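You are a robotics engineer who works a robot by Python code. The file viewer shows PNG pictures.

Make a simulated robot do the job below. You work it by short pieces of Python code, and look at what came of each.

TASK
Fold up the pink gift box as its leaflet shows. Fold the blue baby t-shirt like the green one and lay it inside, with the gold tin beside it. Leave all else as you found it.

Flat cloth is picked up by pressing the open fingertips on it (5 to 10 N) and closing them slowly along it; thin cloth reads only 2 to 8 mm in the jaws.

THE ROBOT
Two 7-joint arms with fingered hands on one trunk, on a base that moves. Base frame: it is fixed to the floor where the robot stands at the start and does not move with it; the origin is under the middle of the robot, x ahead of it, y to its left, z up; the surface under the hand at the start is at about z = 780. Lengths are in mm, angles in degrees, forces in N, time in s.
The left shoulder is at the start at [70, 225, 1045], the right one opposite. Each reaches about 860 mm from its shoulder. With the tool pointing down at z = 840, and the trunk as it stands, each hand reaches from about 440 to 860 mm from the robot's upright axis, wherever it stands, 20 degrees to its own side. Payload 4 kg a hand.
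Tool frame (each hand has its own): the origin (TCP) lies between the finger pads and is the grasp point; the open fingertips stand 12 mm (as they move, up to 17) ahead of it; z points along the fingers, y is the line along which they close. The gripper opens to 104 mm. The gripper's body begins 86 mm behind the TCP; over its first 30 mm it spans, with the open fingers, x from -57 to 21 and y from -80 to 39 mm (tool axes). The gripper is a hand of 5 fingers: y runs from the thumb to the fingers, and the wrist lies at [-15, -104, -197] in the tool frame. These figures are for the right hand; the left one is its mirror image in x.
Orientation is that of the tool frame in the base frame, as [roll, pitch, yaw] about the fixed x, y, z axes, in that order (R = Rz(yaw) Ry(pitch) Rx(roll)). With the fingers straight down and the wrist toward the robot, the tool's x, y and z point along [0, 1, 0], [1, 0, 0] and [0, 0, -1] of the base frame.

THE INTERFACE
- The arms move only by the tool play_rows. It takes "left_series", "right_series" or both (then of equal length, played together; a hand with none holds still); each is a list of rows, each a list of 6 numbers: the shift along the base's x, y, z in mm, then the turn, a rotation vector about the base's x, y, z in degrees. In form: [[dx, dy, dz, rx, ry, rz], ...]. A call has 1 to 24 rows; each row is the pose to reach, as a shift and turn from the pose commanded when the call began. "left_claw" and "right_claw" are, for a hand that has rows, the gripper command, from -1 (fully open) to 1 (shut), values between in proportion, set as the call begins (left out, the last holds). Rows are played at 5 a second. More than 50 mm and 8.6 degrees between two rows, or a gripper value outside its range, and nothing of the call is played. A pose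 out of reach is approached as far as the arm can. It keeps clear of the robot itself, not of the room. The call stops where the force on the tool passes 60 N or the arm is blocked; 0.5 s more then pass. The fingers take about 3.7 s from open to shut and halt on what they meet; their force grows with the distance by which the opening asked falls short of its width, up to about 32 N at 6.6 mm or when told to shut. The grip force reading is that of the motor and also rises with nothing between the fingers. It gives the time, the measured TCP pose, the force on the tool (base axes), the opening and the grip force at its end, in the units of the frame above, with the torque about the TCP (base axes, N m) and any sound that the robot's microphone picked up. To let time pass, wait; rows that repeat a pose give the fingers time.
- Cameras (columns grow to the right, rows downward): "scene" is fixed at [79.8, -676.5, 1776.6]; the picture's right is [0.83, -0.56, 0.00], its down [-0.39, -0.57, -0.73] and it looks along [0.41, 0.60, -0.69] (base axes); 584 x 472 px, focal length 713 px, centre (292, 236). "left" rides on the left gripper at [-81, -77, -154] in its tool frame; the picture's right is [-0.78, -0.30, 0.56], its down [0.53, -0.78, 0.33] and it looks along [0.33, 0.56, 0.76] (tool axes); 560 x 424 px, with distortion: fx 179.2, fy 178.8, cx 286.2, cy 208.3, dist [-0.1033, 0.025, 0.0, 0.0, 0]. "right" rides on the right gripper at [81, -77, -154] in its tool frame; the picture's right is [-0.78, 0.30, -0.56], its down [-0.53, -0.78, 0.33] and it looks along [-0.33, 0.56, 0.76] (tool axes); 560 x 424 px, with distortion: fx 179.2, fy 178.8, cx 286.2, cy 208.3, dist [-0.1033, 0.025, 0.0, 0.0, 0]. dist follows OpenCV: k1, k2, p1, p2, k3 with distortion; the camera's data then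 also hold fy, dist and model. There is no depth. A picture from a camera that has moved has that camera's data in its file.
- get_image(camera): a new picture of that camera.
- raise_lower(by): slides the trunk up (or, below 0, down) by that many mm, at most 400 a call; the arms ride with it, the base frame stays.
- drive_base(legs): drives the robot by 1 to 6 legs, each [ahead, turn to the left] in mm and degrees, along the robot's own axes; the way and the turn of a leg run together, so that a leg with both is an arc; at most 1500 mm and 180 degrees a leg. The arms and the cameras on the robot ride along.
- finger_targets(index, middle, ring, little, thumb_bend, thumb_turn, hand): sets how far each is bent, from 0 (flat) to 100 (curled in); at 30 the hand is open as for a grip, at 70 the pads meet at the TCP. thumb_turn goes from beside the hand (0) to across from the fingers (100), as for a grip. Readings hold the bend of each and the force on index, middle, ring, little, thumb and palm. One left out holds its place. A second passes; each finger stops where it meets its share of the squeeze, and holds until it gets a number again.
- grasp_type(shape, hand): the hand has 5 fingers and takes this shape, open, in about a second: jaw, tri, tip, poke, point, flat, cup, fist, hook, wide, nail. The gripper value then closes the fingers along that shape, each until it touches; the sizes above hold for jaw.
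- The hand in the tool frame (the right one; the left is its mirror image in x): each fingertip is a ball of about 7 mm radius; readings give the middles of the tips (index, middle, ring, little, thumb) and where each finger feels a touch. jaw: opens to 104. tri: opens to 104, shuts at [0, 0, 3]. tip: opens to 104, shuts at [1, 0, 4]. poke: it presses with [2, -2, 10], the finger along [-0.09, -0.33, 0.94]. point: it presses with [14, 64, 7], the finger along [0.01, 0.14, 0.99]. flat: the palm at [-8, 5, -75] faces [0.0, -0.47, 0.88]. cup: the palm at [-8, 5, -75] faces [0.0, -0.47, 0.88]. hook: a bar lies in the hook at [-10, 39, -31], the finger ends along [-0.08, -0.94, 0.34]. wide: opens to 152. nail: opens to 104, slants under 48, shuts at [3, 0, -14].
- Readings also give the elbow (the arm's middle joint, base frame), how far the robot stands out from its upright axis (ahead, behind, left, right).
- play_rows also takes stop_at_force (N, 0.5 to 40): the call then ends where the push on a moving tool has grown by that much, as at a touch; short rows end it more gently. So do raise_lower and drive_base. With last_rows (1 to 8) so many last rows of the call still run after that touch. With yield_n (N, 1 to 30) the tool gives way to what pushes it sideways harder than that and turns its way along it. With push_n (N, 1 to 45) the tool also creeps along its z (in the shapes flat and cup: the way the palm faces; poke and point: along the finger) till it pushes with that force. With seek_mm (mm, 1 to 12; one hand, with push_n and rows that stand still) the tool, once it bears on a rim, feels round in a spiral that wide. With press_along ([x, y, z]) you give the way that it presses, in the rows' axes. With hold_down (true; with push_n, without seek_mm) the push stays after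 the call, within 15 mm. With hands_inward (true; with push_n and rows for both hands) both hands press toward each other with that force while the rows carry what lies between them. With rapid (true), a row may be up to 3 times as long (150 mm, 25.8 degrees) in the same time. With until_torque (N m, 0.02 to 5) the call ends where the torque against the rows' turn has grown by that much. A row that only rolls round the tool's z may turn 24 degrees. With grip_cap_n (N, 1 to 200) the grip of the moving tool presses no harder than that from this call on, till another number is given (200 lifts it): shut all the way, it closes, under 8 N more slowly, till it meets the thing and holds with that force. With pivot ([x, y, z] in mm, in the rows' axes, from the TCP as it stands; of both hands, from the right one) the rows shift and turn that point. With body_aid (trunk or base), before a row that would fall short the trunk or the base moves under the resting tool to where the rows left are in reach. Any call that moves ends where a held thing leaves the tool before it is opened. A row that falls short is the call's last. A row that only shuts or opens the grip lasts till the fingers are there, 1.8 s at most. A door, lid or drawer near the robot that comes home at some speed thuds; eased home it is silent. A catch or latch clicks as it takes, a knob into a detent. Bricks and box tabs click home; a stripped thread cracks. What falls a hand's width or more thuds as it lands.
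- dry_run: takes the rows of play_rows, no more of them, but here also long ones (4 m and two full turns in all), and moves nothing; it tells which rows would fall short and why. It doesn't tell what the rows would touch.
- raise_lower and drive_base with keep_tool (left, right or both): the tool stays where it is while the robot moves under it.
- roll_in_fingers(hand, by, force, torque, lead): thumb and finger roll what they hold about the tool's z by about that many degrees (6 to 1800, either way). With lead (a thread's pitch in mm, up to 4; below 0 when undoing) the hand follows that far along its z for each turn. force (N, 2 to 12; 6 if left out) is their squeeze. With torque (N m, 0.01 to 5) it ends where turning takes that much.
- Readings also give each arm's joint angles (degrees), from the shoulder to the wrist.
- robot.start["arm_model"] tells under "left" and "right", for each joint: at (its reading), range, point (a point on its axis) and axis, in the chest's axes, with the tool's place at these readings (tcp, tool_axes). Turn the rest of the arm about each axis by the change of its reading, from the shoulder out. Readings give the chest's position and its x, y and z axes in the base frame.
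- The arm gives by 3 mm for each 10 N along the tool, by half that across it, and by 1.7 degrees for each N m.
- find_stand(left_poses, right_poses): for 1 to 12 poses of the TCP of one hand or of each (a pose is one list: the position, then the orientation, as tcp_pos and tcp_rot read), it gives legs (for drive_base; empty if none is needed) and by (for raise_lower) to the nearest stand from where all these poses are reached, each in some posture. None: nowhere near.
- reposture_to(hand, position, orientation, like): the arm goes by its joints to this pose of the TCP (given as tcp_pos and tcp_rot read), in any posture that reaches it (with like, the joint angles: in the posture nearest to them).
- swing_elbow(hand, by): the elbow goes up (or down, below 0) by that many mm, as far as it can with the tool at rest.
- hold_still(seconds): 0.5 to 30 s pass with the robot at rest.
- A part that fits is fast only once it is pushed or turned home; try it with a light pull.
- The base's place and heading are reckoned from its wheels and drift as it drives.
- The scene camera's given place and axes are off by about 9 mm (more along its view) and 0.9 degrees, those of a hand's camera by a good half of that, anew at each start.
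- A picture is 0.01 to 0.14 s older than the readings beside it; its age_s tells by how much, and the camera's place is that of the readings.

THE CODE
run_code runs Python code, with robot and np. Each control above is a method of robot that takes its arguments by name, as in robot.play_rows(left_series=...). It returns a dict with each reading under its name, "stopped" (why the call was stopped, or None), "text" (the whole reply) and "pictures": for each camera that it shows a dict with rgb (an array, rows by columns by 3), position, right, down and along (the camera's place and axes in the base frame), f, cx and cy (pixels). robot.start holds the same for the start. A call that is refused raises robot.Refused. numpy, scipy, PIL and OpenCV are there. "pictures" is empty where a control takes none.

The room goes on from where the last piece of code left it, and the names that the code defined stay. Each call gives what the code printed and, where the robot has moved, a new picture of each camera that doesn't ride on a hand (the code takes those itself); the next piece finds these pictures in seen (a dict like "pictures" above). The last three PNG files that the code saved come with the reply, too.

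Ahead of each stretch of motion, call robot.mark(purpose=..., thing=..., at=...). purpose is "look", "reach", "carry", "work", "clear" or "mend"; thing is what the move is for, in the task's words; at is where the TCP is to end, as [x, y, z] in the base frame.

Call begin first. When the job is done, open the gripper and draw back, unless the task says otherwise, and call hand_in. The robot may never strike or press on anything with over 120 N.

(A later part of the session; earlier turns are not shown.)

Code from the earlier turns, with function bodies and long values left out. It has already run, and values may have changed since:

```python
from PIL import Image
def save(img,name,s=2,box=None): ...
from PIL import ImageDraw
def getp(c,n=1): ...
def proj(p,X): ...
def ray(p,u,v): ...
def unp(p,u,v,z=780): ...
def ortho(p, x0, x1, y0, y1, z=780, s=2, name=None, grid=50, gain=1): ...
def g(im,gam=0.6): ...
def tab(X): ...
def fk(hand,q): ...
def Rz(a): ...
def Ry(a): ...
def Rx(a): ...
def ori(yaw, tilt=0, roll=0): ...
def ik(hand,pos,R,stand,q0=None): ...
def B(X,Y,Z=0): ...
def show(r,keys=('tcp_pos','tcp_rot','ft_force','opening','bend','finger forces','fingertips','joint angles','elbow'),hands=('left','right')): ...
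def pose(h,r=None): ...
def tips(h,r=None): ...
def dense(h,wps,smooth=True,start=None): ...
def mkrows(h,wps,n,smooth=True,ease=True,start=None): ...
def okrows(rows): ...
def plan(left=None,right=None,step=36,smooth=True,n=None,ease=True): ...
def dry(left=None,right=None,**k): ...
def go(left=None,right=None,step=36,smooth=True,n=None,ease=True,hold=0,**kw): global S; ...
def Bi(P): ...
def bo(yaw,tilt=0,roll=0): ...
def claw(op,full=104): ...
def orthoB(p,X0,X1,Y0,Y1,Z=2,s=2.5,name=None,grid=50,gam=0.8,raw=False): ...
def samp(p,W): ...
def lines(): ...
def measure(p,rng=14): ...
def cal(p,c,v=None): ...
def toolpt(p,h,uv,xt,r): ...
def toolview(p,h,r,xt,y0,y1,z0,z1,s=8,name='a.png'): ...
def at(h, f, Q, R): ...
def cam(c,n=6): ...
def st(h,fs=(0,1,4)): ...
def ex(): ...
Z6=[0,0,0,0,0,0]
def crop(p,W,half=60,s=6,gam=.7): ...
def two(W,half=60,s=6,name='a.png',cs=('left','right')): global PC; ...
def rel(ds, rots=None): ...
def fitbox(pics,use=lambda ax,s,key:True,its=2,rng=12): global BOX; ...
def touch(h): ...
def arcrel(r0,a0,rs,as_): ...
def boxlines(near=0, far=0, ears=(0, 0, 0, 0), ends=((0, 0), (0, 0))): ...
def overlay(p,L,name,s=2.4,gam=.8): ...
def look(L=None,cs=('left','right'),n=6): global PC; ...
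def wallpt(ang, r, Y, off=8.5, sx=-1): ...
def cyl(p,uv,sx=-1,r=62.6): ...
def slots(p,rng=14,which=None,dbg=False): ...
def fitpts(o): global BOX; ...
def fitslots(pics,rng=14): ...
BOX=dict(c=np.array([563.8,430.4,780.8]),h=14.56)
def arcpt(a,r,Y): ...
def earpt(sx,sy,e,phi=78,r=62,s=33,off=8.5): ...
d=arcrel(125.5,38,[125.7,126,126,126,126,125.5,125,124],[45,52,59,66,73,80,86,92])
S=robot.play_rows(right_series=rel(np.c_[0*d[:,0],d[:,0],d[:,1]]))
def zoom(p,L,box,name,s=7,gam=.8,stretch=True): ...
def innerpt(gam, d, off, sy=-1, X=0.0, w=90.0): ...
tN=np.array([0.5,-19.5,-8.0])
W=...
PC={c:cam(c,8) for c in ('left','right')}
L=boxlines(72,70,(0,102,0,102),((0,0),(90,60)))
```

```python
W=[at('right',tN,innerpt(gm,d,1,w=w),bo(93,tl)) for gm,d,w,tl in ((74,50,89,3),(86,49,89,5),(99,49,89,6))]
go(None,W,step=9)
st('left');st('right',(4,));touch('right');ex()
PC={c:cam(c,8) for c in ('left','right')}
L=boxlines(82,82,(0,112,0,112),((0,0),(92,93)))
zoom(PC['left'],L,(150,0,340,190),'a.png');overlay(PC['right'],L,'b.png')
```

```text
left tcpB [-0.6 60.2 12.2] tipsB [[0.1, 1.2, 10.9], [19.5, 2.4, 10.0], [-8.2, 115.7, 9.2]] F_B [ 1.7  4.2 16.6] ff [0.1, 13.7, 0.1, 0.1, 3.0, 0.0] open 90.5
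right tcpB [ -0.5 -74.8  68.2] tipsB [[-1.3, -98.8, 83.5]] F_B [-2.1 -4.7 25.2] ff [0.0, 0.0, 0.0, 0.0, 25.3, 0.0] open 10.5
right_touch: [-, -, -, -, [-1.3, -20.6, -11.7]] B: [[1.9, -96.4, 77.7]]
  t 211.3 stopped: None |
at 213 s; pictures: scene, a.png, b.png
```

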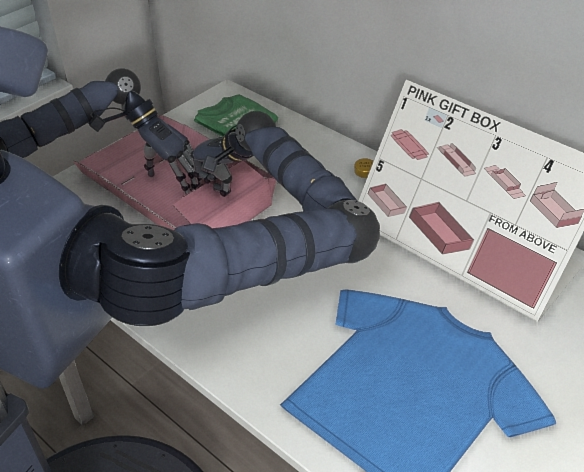

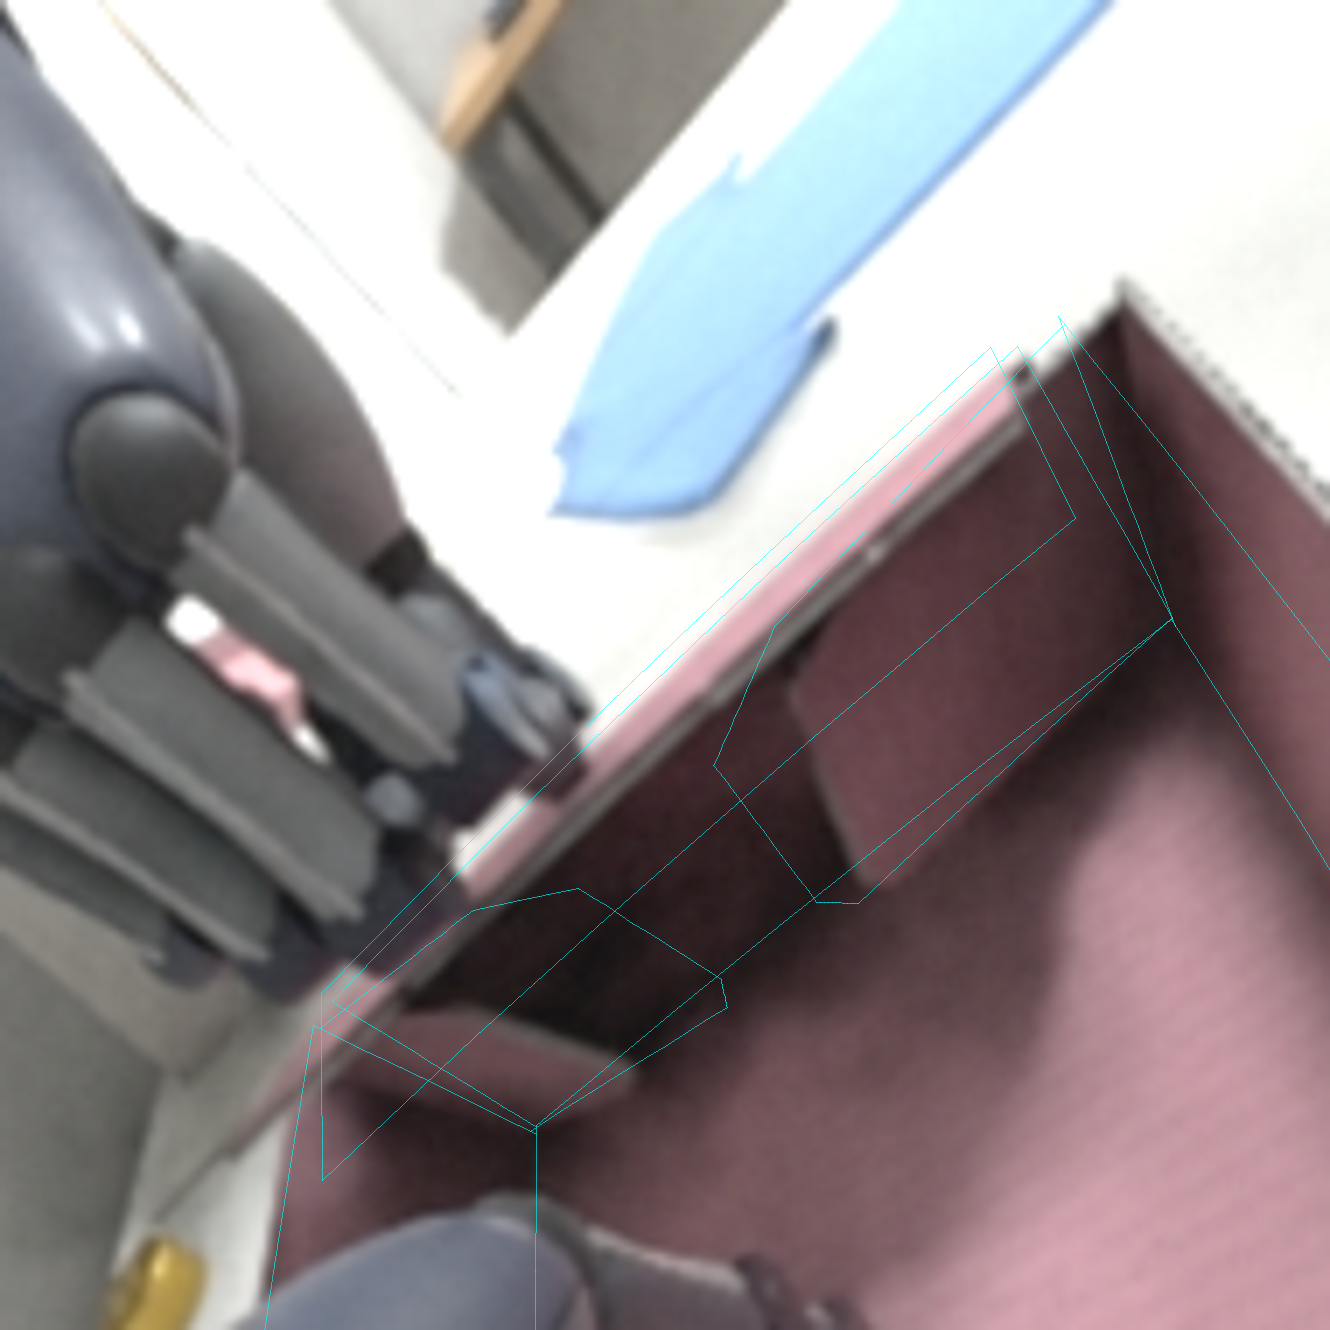

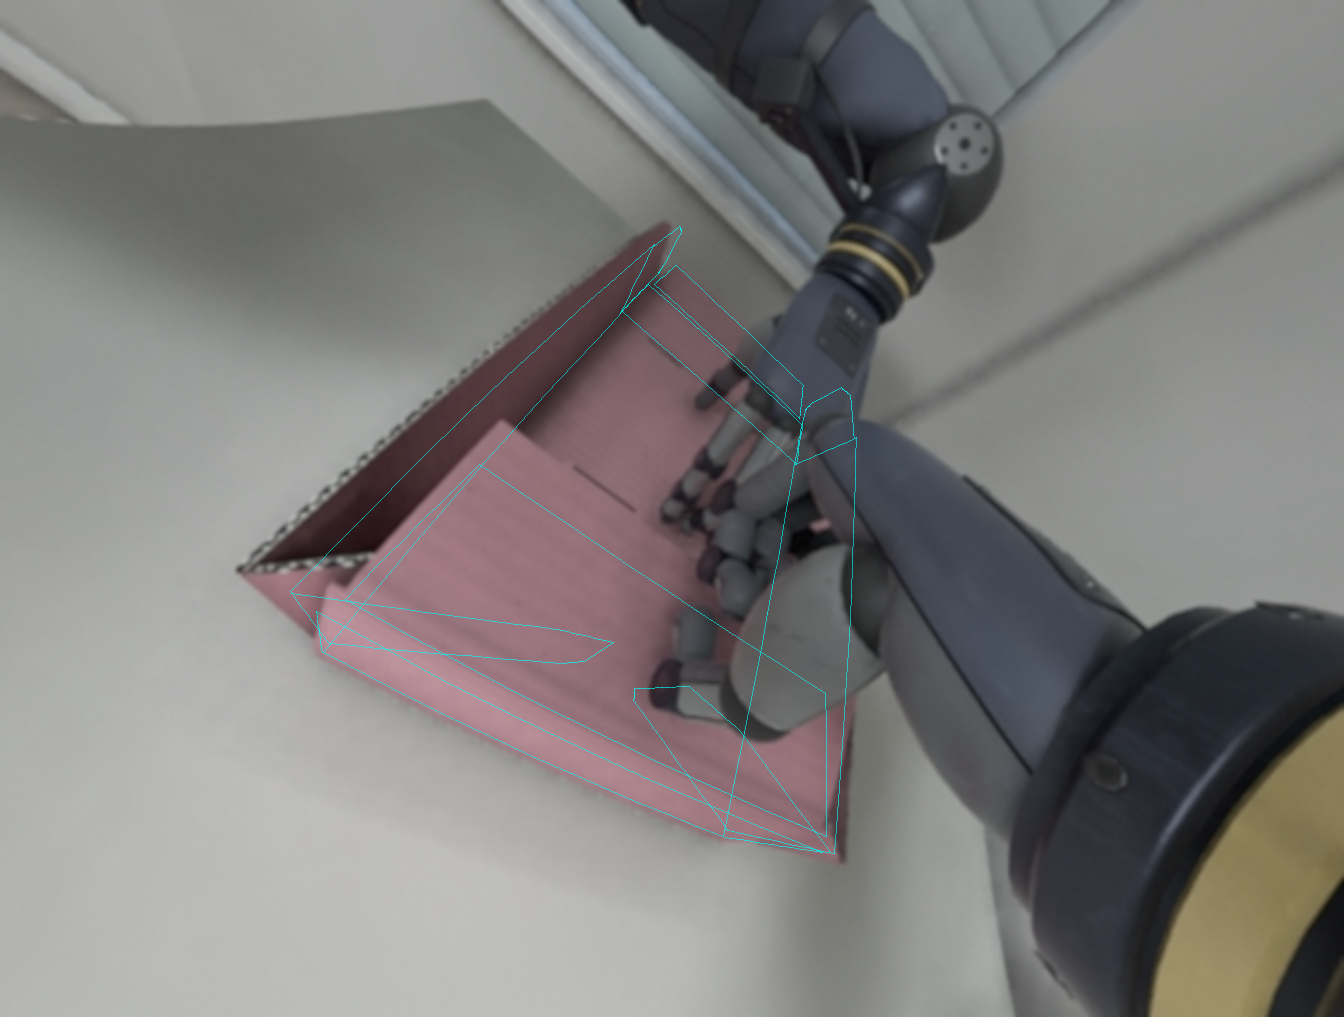

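```python
robot.mark(purpose='mend',thing='pink gift box, right inner wall off the ears',at=B(0,-130,135).round().tolist())
W=[at('right',tN,innerpt(gm,d,o,w=w),bo(93,tl)) for gm,d,o,w,tl in ((72,48,1,90,5),(55,50,1,86,3),(38,52,2,80,2),(20,54,4,74,0))]
go(None,W,step=13)
st('left');st('right',(4,));touch('right');ex()
PC={c:cam(c,8) for c in ('left','right')}
L=boxlines(72,70,(0,85,0,85),((0,0),(76,45)))
zoom(PC['left'],L,(150,0,340,190),'a.png');overlay(PC['right'],L,'b.png')
```

```text
left tcpB [ 0.4 60.6 12.1] tipsB [[0.9, 1.6, 10.7], [18.7, 2.9, 10.6], [-8.7, 115.4, 9.8]] F_B [ 0.1  4.9 18.1] ff [0.1, 13.5, 0.0, 0.0, 3.9, 0.1] open 90.5
right tcpB [  -0.3 -132.6   98.3] tipsB [[-1.7, -158.3, 113.7]] F_B [-0.5  0.   0.5] ff [0.0, 1.5, 0.0, 0.0, 0.0, 0.0] open 14.5
right_touch: [-, [-9.9, 4.7, -23.5], -, -, -] B: [[9.6, -127.5, 121.7]]
  t 215.1 stopped: None |
at 217 s; pictures: scene, a.png, b.png
```

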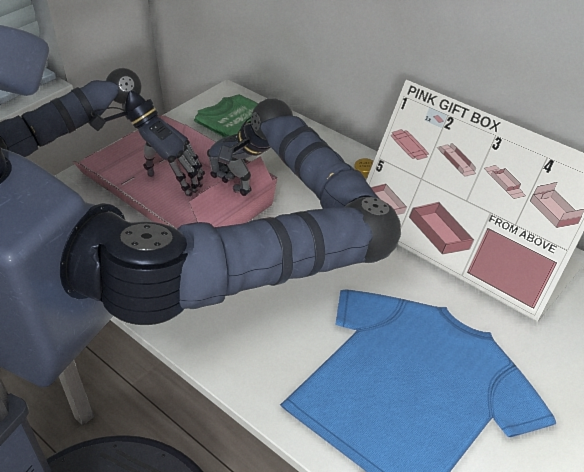

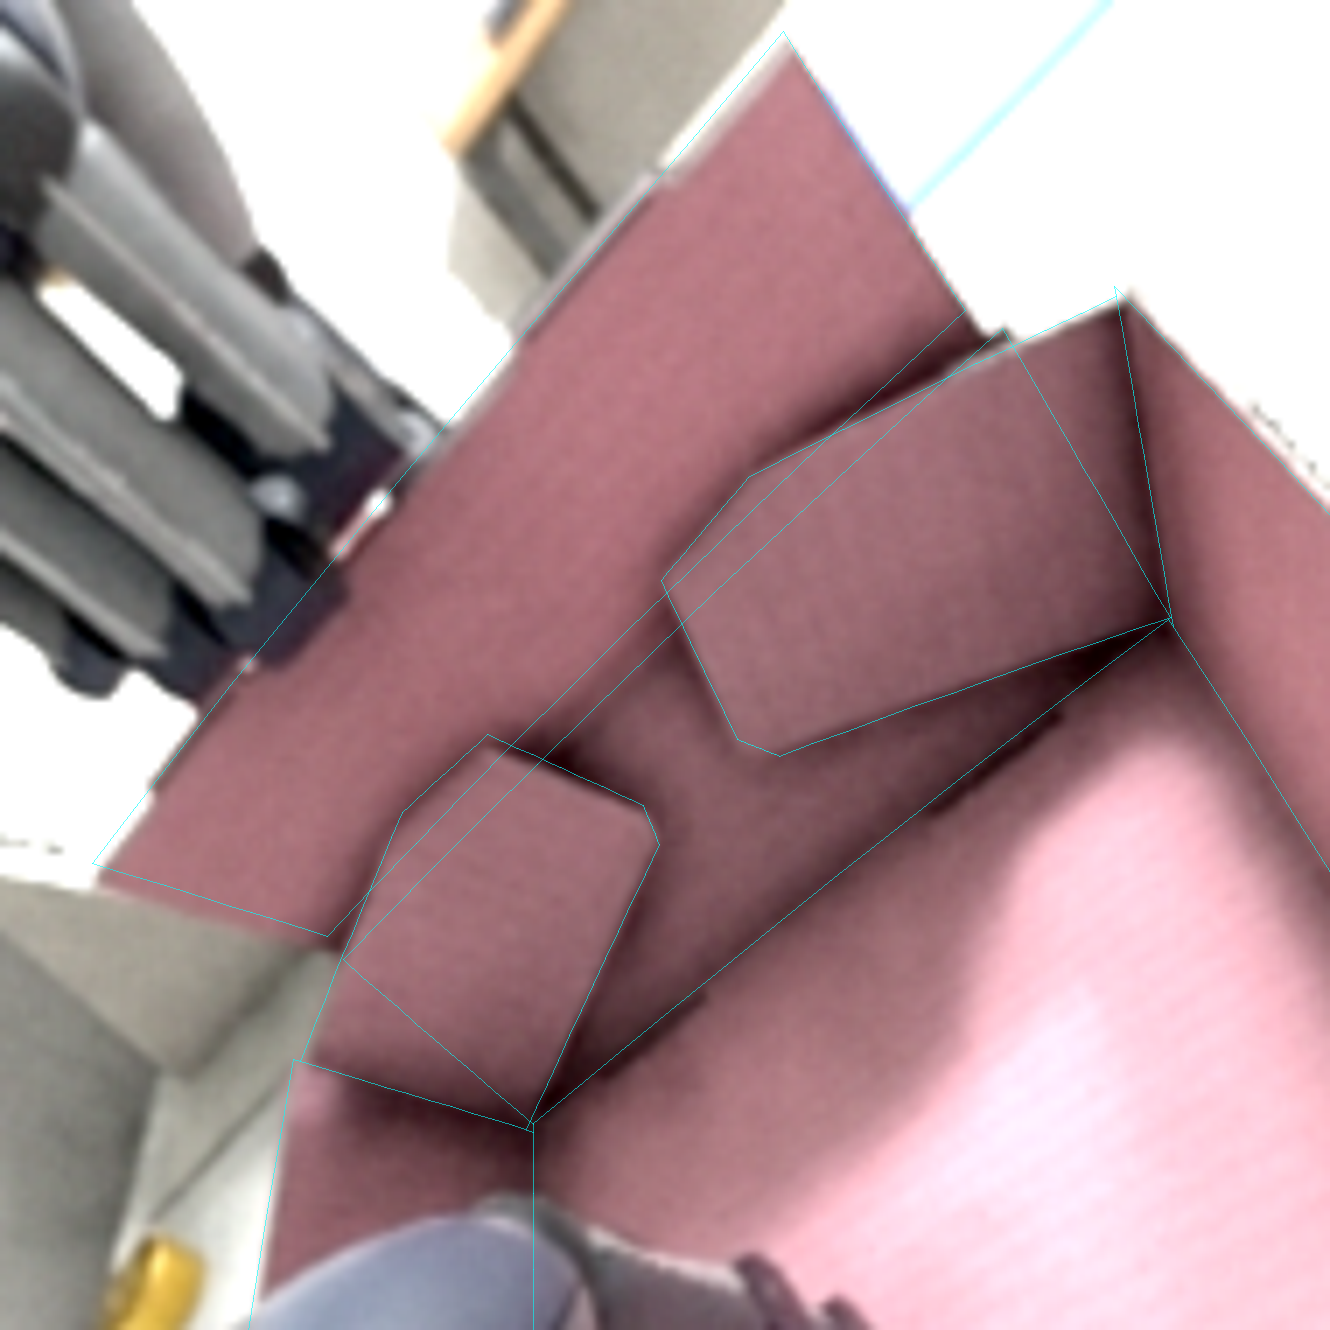

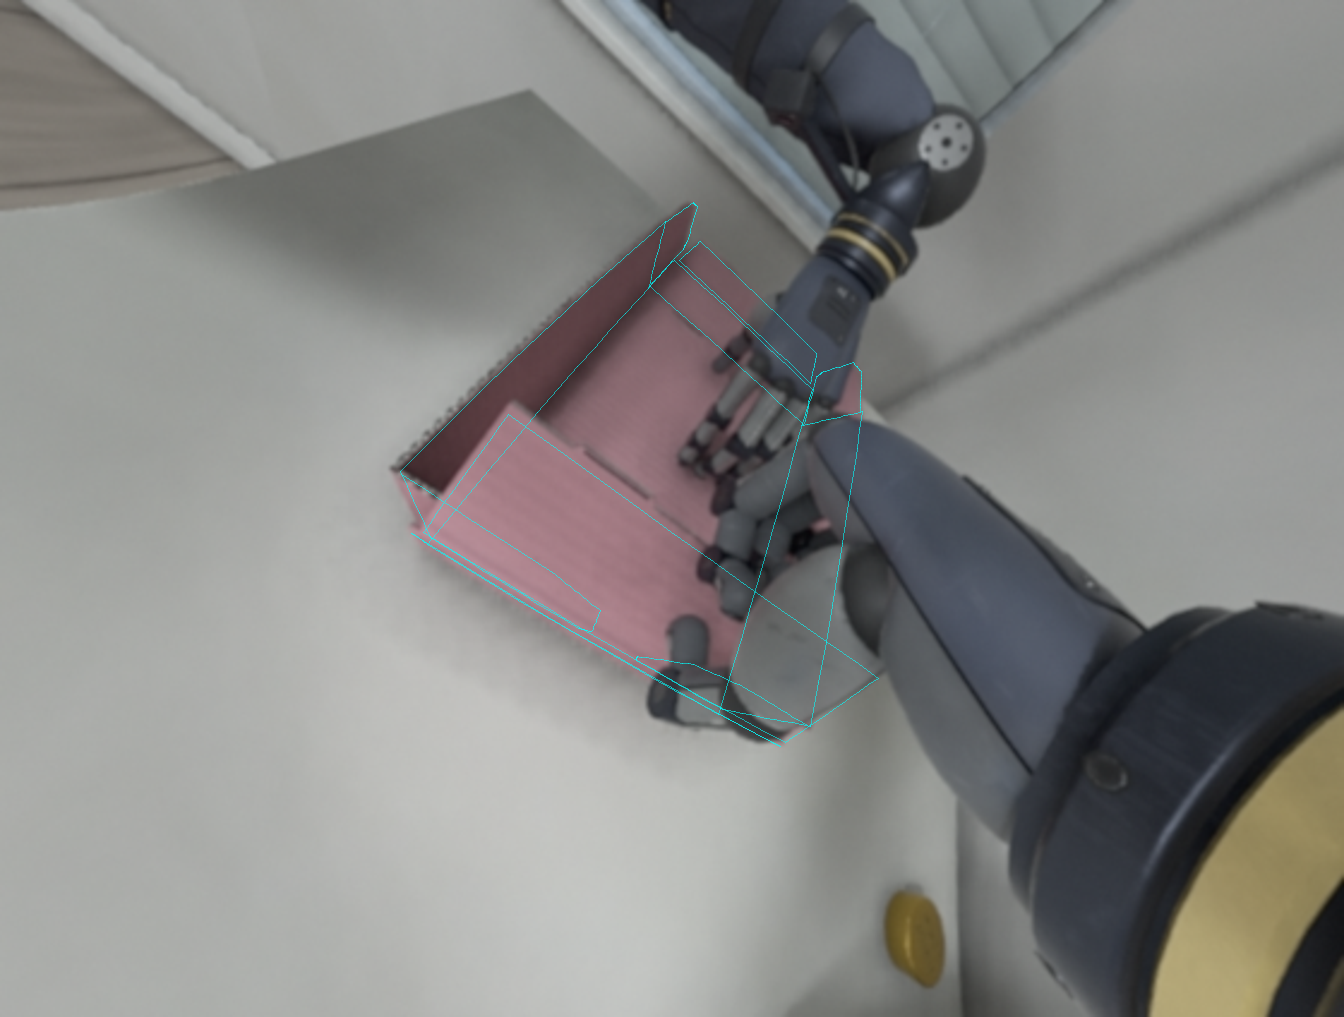

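```python
tIl=np.array([-6.2,57.5,3.0]); tTl=np.array([0,-59.3,1.6]); tIr=np.array([5.9,58,3.0]); tTr=np.array([0,-59.3,2.0])
RLf=bo(-35,23)
print('left thumb rel index',(Rz(BOX['h']).T@RLf@(tTl-tIl)).round(1))
R1=bo(22,24)
print('right thumb rel index',(Rz(BOX['h']).T@R1@(tTr-tIr)).round(1))
stand=(S['chest position'][0],S['chest position'][1],S['robot x, y, heading'][2],S['chest position'][2]); print(stand)
for hnd,(p,R) in [('left',at('left',tIl,(133,20,55),RLf)),('right',at('right',tIr,innerpt(20,52,8,X=-32,w=75),bo(45,20))),('right',at('right',tIr,innerpt(65,52,8,X=-32),R1)),('right',at('right',tIr,innerpt(92,52,8,X=-32),bo(22,13))),('right',at('right',tIr,innerpt(175,45,8,X=-32),bo(90,0)))]:
    e,q,pts=ik(hnd,p,R,stand,S[hnd+'_joint angles']); print(hnd,Bi(p).round(),round(e,1),q.round(),'elbow',Bi(pts[3]).round(),'wrist',Bi(pts[5]).round())
```

```text
left thumb rel index [-85.   67.1 -44.3]
right thumb rel index [-97.5 -45.8 -46.8]
(108.3, 102.8, 28.5, 1133.5)
left [92. 56. 35.] 0.0 [ 37.  24. -29.  80.  68. -51. -36.] elbow [-345.  195.  120.] wrist [-41. 168. 176.]
right [ -67. -197.  103.] 1.5 [ 28.  51. -48. 141.  21. -64.  44.] elbow [-211. -621.  167.] wrist [-172. -325.  252.]
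right [ -80. -127.   78.] 0.0 [ 36.  27. -72. 134. -14. -95.  68.] elbow [-173. -493.  113.] wrist [-237. -206.  215.]
right [ -83. -118.   64.] 0.0 [ 44.  25. -73. 130.   3. -99.  71.] elbow [-144. -474.  137.] wrist [-213. -187.  233.]
right [ -26. -188.   23.] 0.0 [ 67.  49. -85. 106.  85. -48. -22.] elbow [-116. -581.  264.] wrist [ -11. -292.  220.]
at 217 s; pictures: none, as the robot has not moved
```

```python
robot.mark(purpose='mend',thing='pink gift box, hold the far long wall upright',at=at('left',tIl,(134,20,55),RLf)[0].round().tolist())
S=robot.play_rows(left_series=rel([[0,0,12],[0,0,32],[2,0,55],[6,0,78]]),right_series=rel([[0,-6,6],[-3,-18,18],[-8,-34,32],[-14,-48,44]]))
S=robot.grasp_type(shape='jaw',hand='right')
st('left');st('right')
go([(B(50,56,88),bo(-55,14)),at('left',tIl,(135,20,88),RLf),at('left',tIl,(135,20,60),RLf)],[at('right',tIr,(-31,-190,150),bo(45,18))],step=30,left_claw=-1)
st('left',(0,1,2,4));st('right');ex()
PC={c:cam(c,6) for c in ('left','right')}
fitslots(PC.values())
L=boxlines(71,70,(0,80,0,80),((0,0),(72,30)))
overlay(PC['left'],L,'a.png');overlay(PC['right'],L,'b.png')
```

```text
left tcpB [ 4.4 60.2 78.6] tipsB [[4.7, 1.2, 76.0], [22.5, 2.5, 75.6], [-3.3, 118.0, 76.5]] F_B [-0.2  0.1 -1.5] ff [0.0, 0.0, 0.0, 0.1, 0.1, 0.1] open 101.5
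right tcpB [ -14.2 -181.   140.9] tipsB [[-23.3, -124.8, 136.3], [-5.9, -127.7, 136.3], [-12.4, -239.2, 139.1]] F_B [ 0.5 -0.9  0.4] ff [0.1, 0.0, 0.1, 0.1, 0.1, 0.0] open 92.8
left tcpB [94.  56.5 39.7] tipsB [[134.9, 19.0, 59.7], [146.1, 32.9, 59.7], [155.7, 47.3, 62.2], [50.5, 86.8, 15.4]] F_B [-2.5  1.8  1.9] ff [0.1, 0.1, 0.0, 0.0, 0.0, 0.1] open 101.5
right tcpB [ -63.5 -230.8  134.9] tipsB [[-30.0, -186.2, 147.0], [-16.4, -196.6, 148.2], [-102.6, -271.6, 114.6]] F_B [-3.4 -0.3 -2.4] ff [0.0, 0.0, 0.0, 0.0, 0.0, 0.0] open 103.0
  t 223.0 stopped: None | right hand out of reach, approached as far as the arm can: row 11 (row 11: joint 4 at its end (1 is at the shoulder); short by 4.0 mm and 2.0 degrees)
box [559.8 427.3 780.8] 13.53 shift [ 1.4 -0.5  0.2] n 2 res 1.1
at 223 s; pictures: scene, a.png, b.png
```

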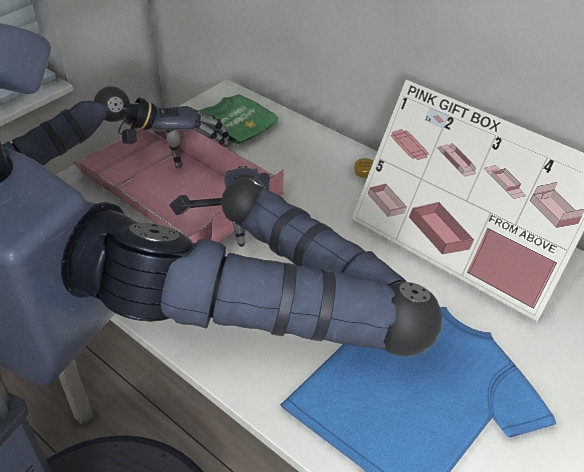

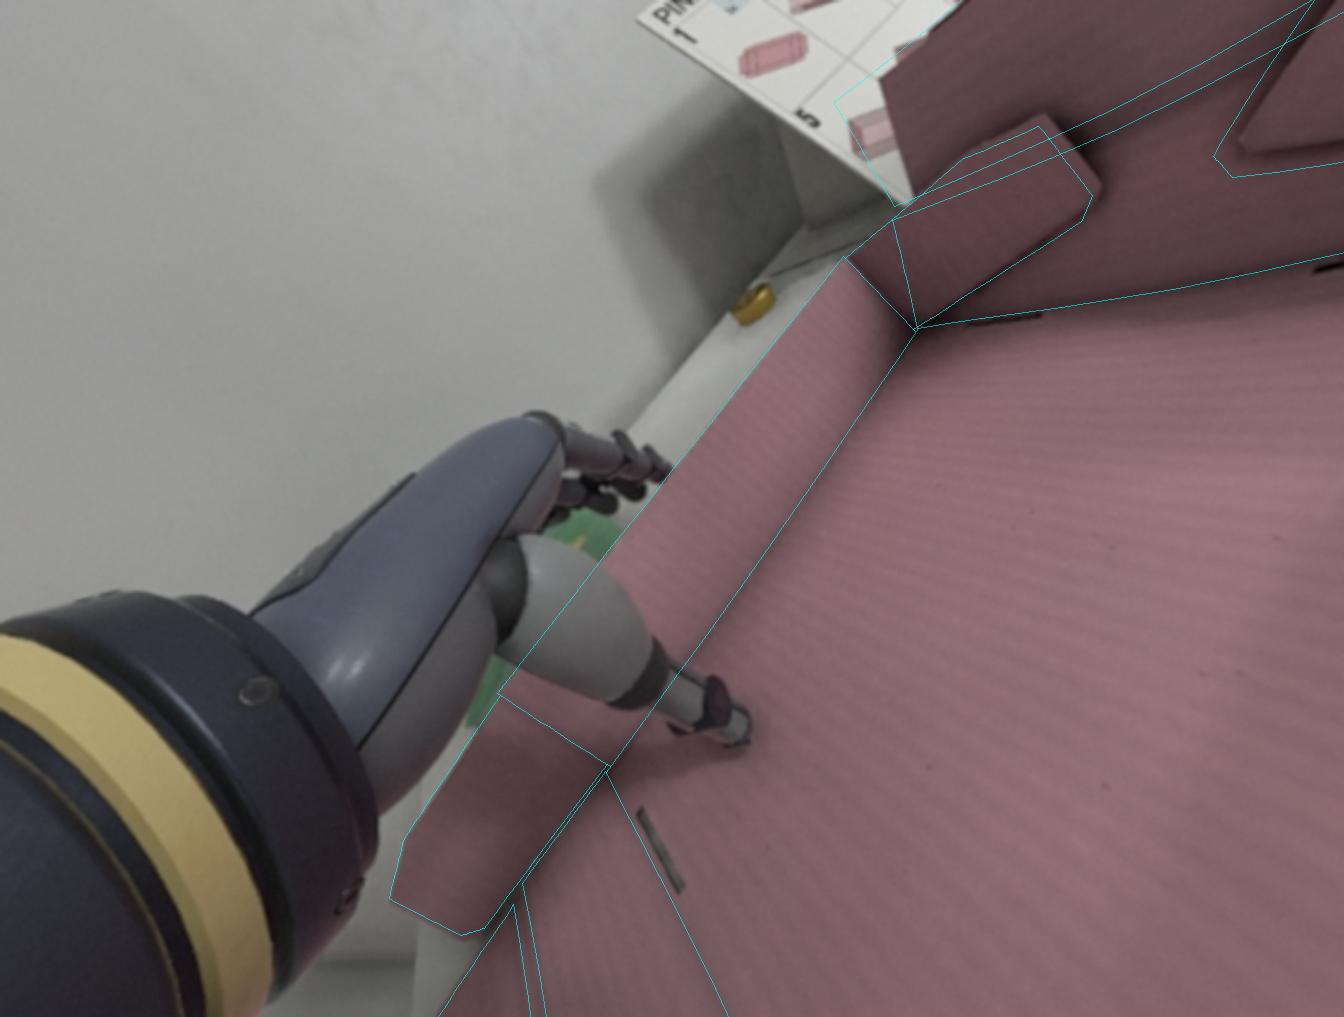

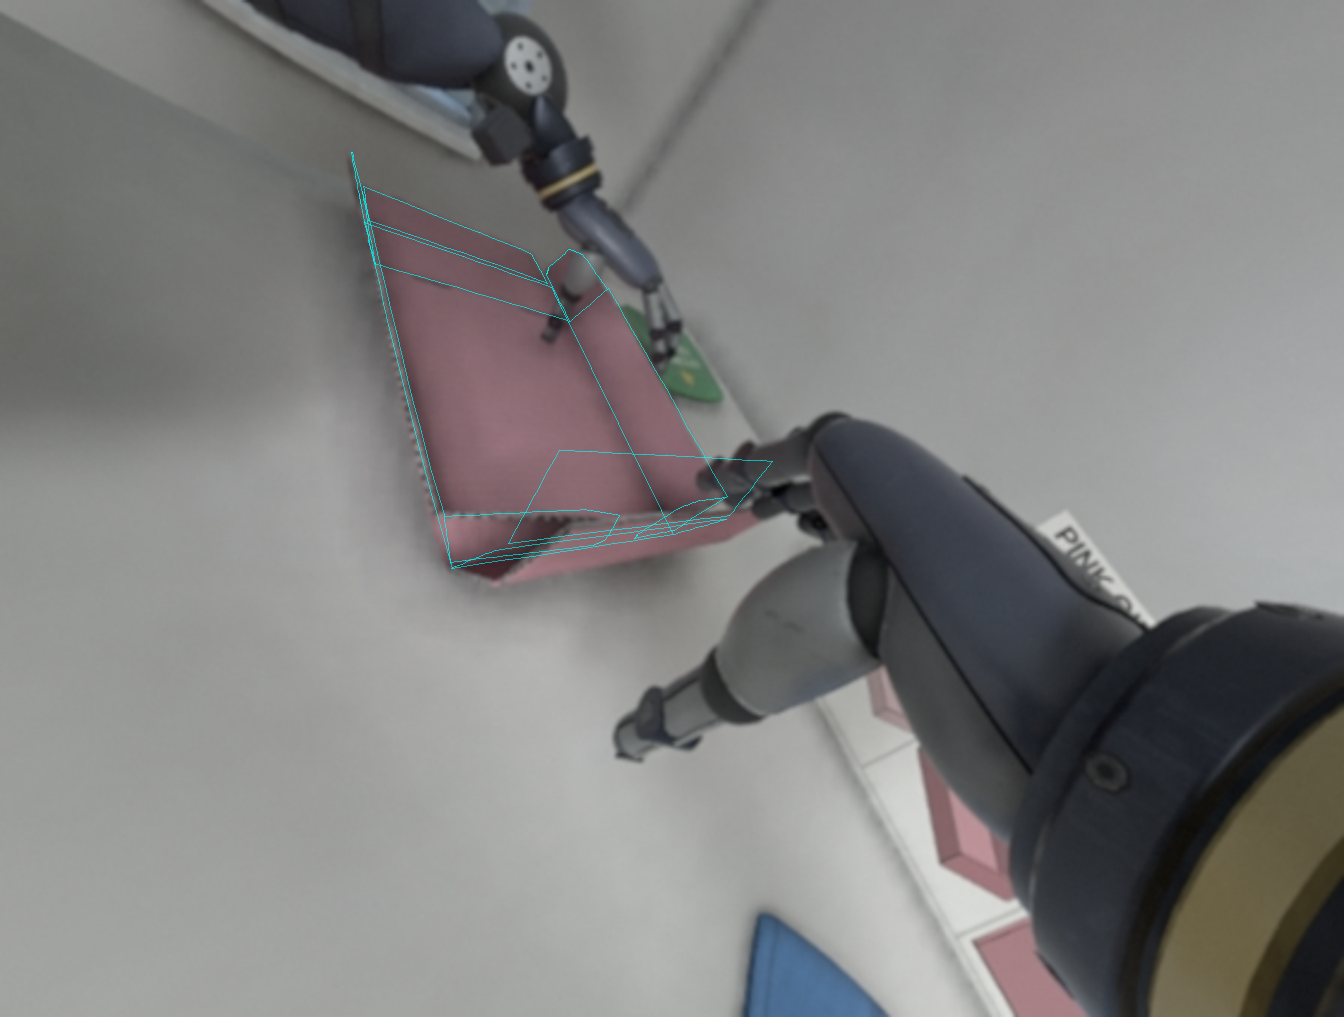

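```python
S=robot.play_rows(left_series=[Z6]*4,push_n=14,press_along=[0,0,-1])
st('left',(0,4))
S=robot.finger_targets(index=50,hand='left')
st('left',(0,4));touch('left');ex()
PC={c:cam(c,6) for c in ('left','right')}
L=boxlines(71,86,(0,76,0,80),((0,0),(62,20)))
overlay(PC['left'],L,'a.png');overlay(PC['right'],L,'b.png')
```

```text
left tcpB [93.2 56.6 33.8] tipsB [[134.1, 20.5, 54.5], [48.9, 88.1, 9.3]] F_B [-1.4  0.4 11.3] ff [0.3, 0.1, 0.1, 0.0, 9.8, 0.0] open 100.8
left tcpB [94.  55.8 33.8] tipsB [[109.4, 38.0, 38.6], [48.8, 88.2, 11.0]] F_B [-0.3 -0.  10.2] ff [2.5, 0.1, 0.0, 0.1, 8.6, 0.0] open 69.8
left_touch: [[-11.1, 31.2, -20.1], -, -, -, [-3.9, -69.3, 5.8]] B: [[105.0, 34.4, 64.2], [41.2, 88.4, 2.1]]
  t 225.3 stopped: None |
at 225 s; pictures: scene, a.png, b.png
```

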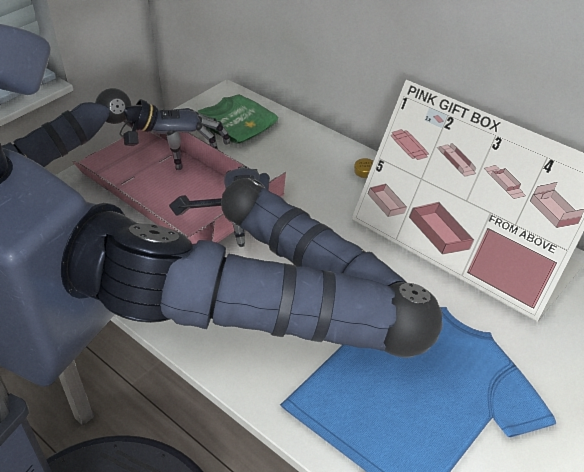

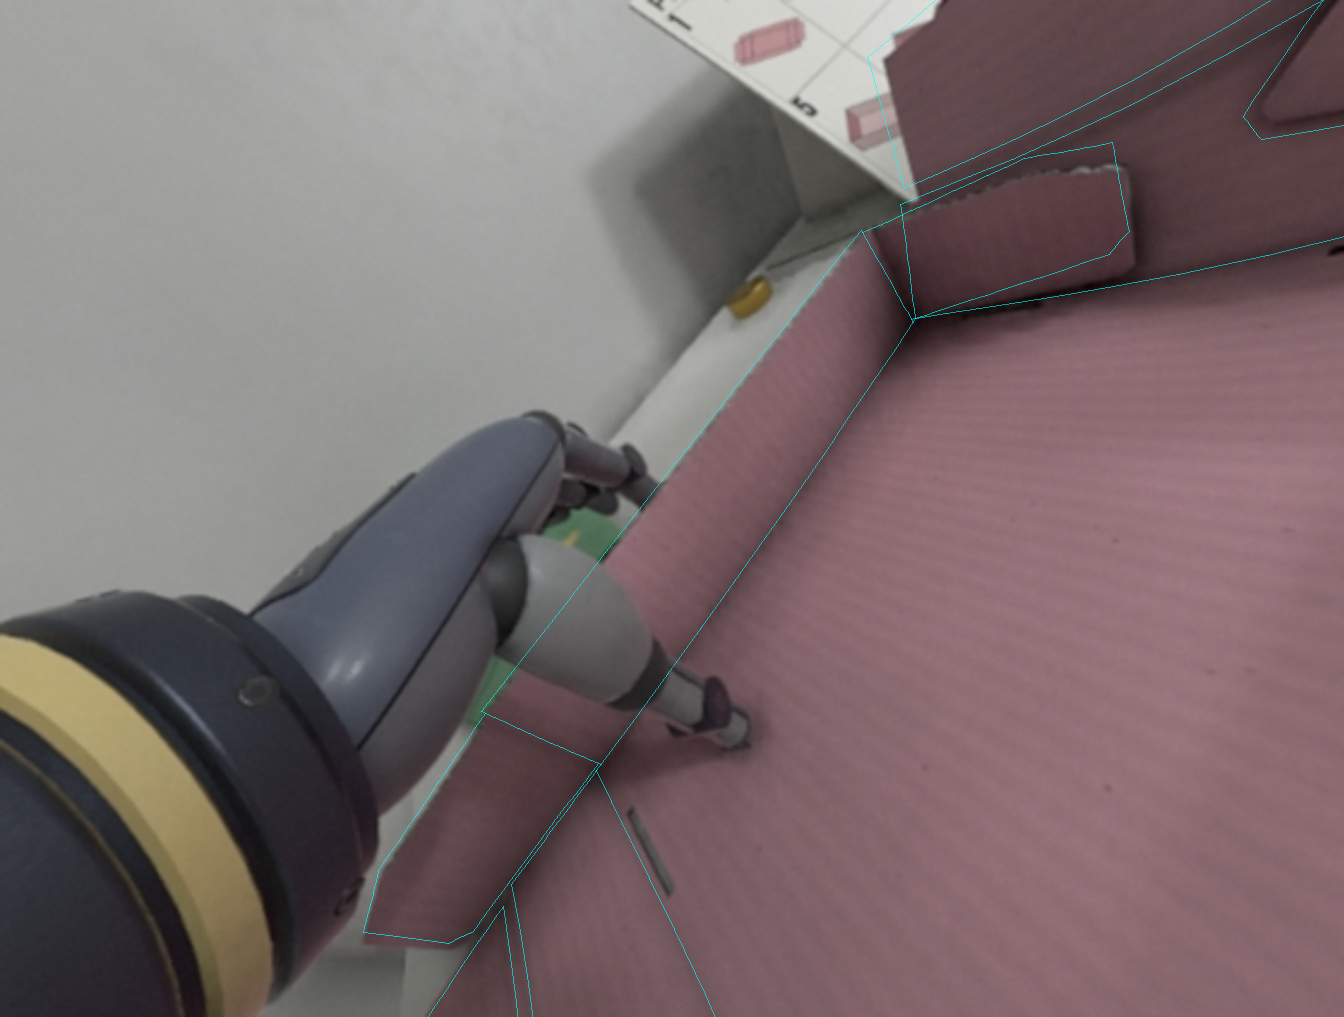

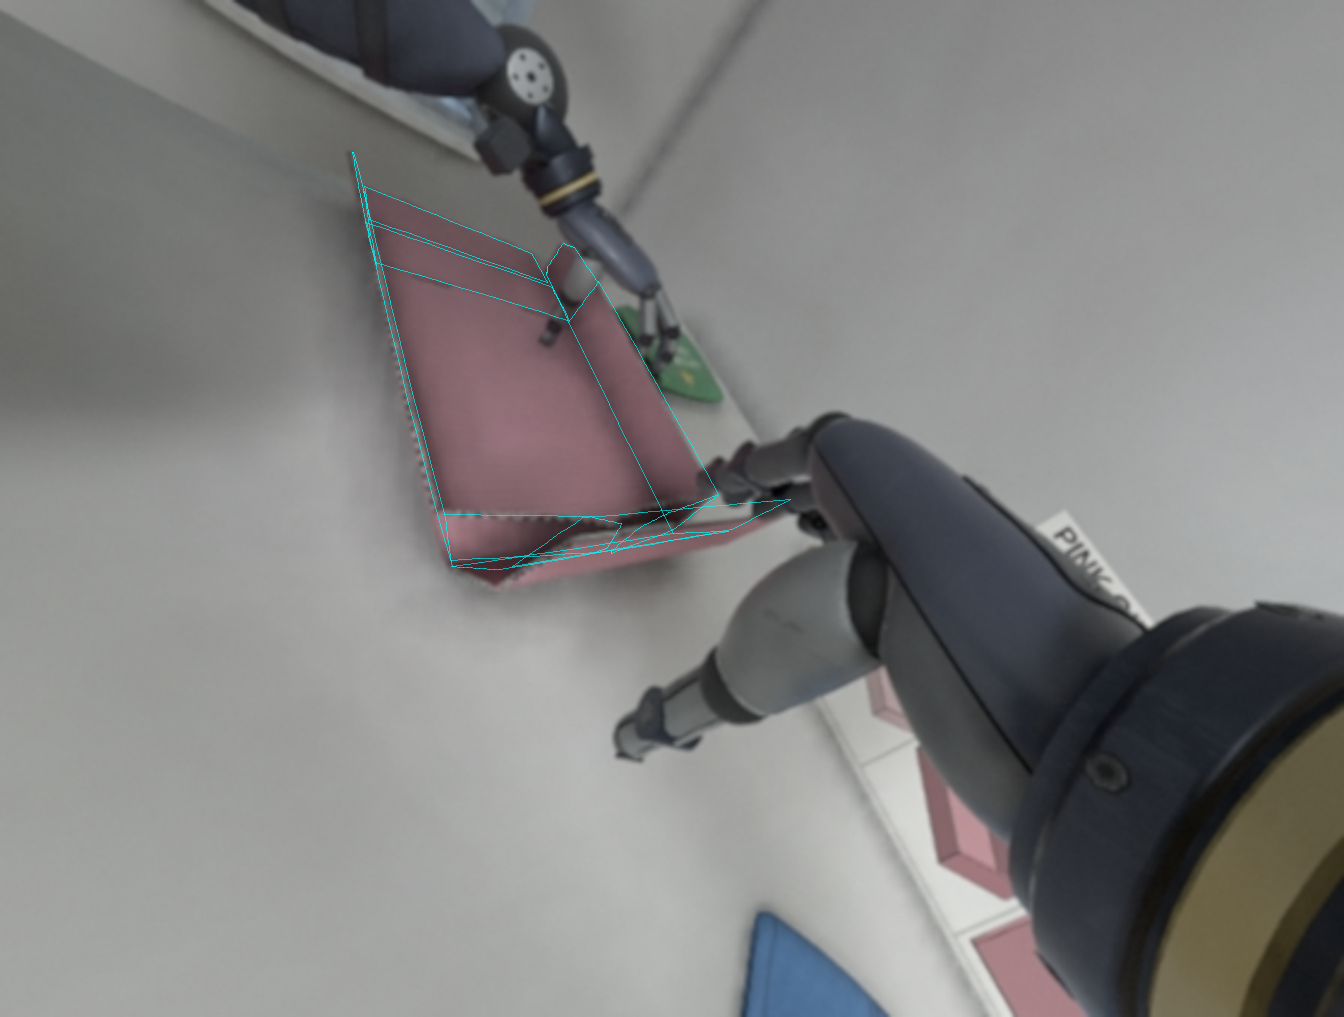

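```python
S=robot.play_rows(left_series=[Z6]*2,push_n=16,press_along=[0,0,-1],hold_down=True)
st('left',(0,4))
Xc=-38
robot.mark(purpose='work',thing='pink gift box, fold the right inner wall over',at=at('right',tIr,innerpt(62,52,8,X=Xc),bo(14,24))[0].round().tolist())
W=[at('right',tIr,(Xc,-208,142),bo(62,10)),at('right',tIr,(Xc,-212,112),bo(70,8)),at('right',tIr,(Xc,-185,112),bo(70,8)),
   at('right',tIr,innerpt(12,50,8,X=Xc,w=80),bo(60,12)),at('right',tIr,innerpt(32,51,8,X=Xc,w=87),bo(42,18)),
   at('right',tIr,innerpt(48,52,8,X=Xc,w=89),bo(25,22)),at('right',tIr,innerpt(60,52,8,X=Xc,w=89),bo(14,24))]
dry(None,W,step=24)
go(None,W,step=24)
st('left',(0,4));st('right',(0,1,2,4));touch('right');ex()
PC={c:cam(c,6) for c in ('left','right')}
L=boxlines(71,88,(0,108,0,90),((0,0),(90,58)))
overlay(PC['left'],L,'a.png');overlay(PC['right'],L,'b.png')
```

```text
left tcpB [93.7 56.7 33.4] tipsB [[117.5, 34.0, 41.9], [48.8, 88.0, 9.6]] F_B [-1.6 -0.5 14.1] ff [0.6, 0.0, 0.0, 0.0, 14.5, 0.0] open 77.5
dry 21 every row is in reach
right fingertips at the last pose, as now bent (base frame): [[547.0, 316.0, 881.0], [557.0, 303.0, 883.0], [563.0, 288.0, 886.0], [561.0, 268.0, 900.0], [455.0, 262.0, 836.0]]
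left tcpB [93.3 56.6 33.3] tipsB [[116.7, 32.7, 42.1], [49.2, 88.0, 9.0]] F_B [-1.7  0.2 16.4] ff [0.4, 0.1, 0.0, 0.0, 16.9, 0.1] open 78.2
right tcpB [ -89.2 -126.7   84.1] tipsB [[-38.1, -106.8, 104.7], [-33.0, -123.0, 103.8], [-30.5, -138.5, 107.6], [-141.4, -139.8, 57.3]] F_B [-1.4 -1.4 -0.1] ff [1.9, 0.1, 0.0, 0.0, 0.1, 0.1] open 103.0
right_touch: [[9.0, 56.5, 6.5], -, -, -, -] B: [[-39.2, -104.0, 101.2]]
  t 231.0 stopped: stopped in row 21 (left hand): the held thing left the tool; the commanded pose is now the measured one | stopped in row 21 (left hand): the held thing left the tool; the commanded pose is now the measured one
at 231 s; pictures: scene, a.png, b.png
```

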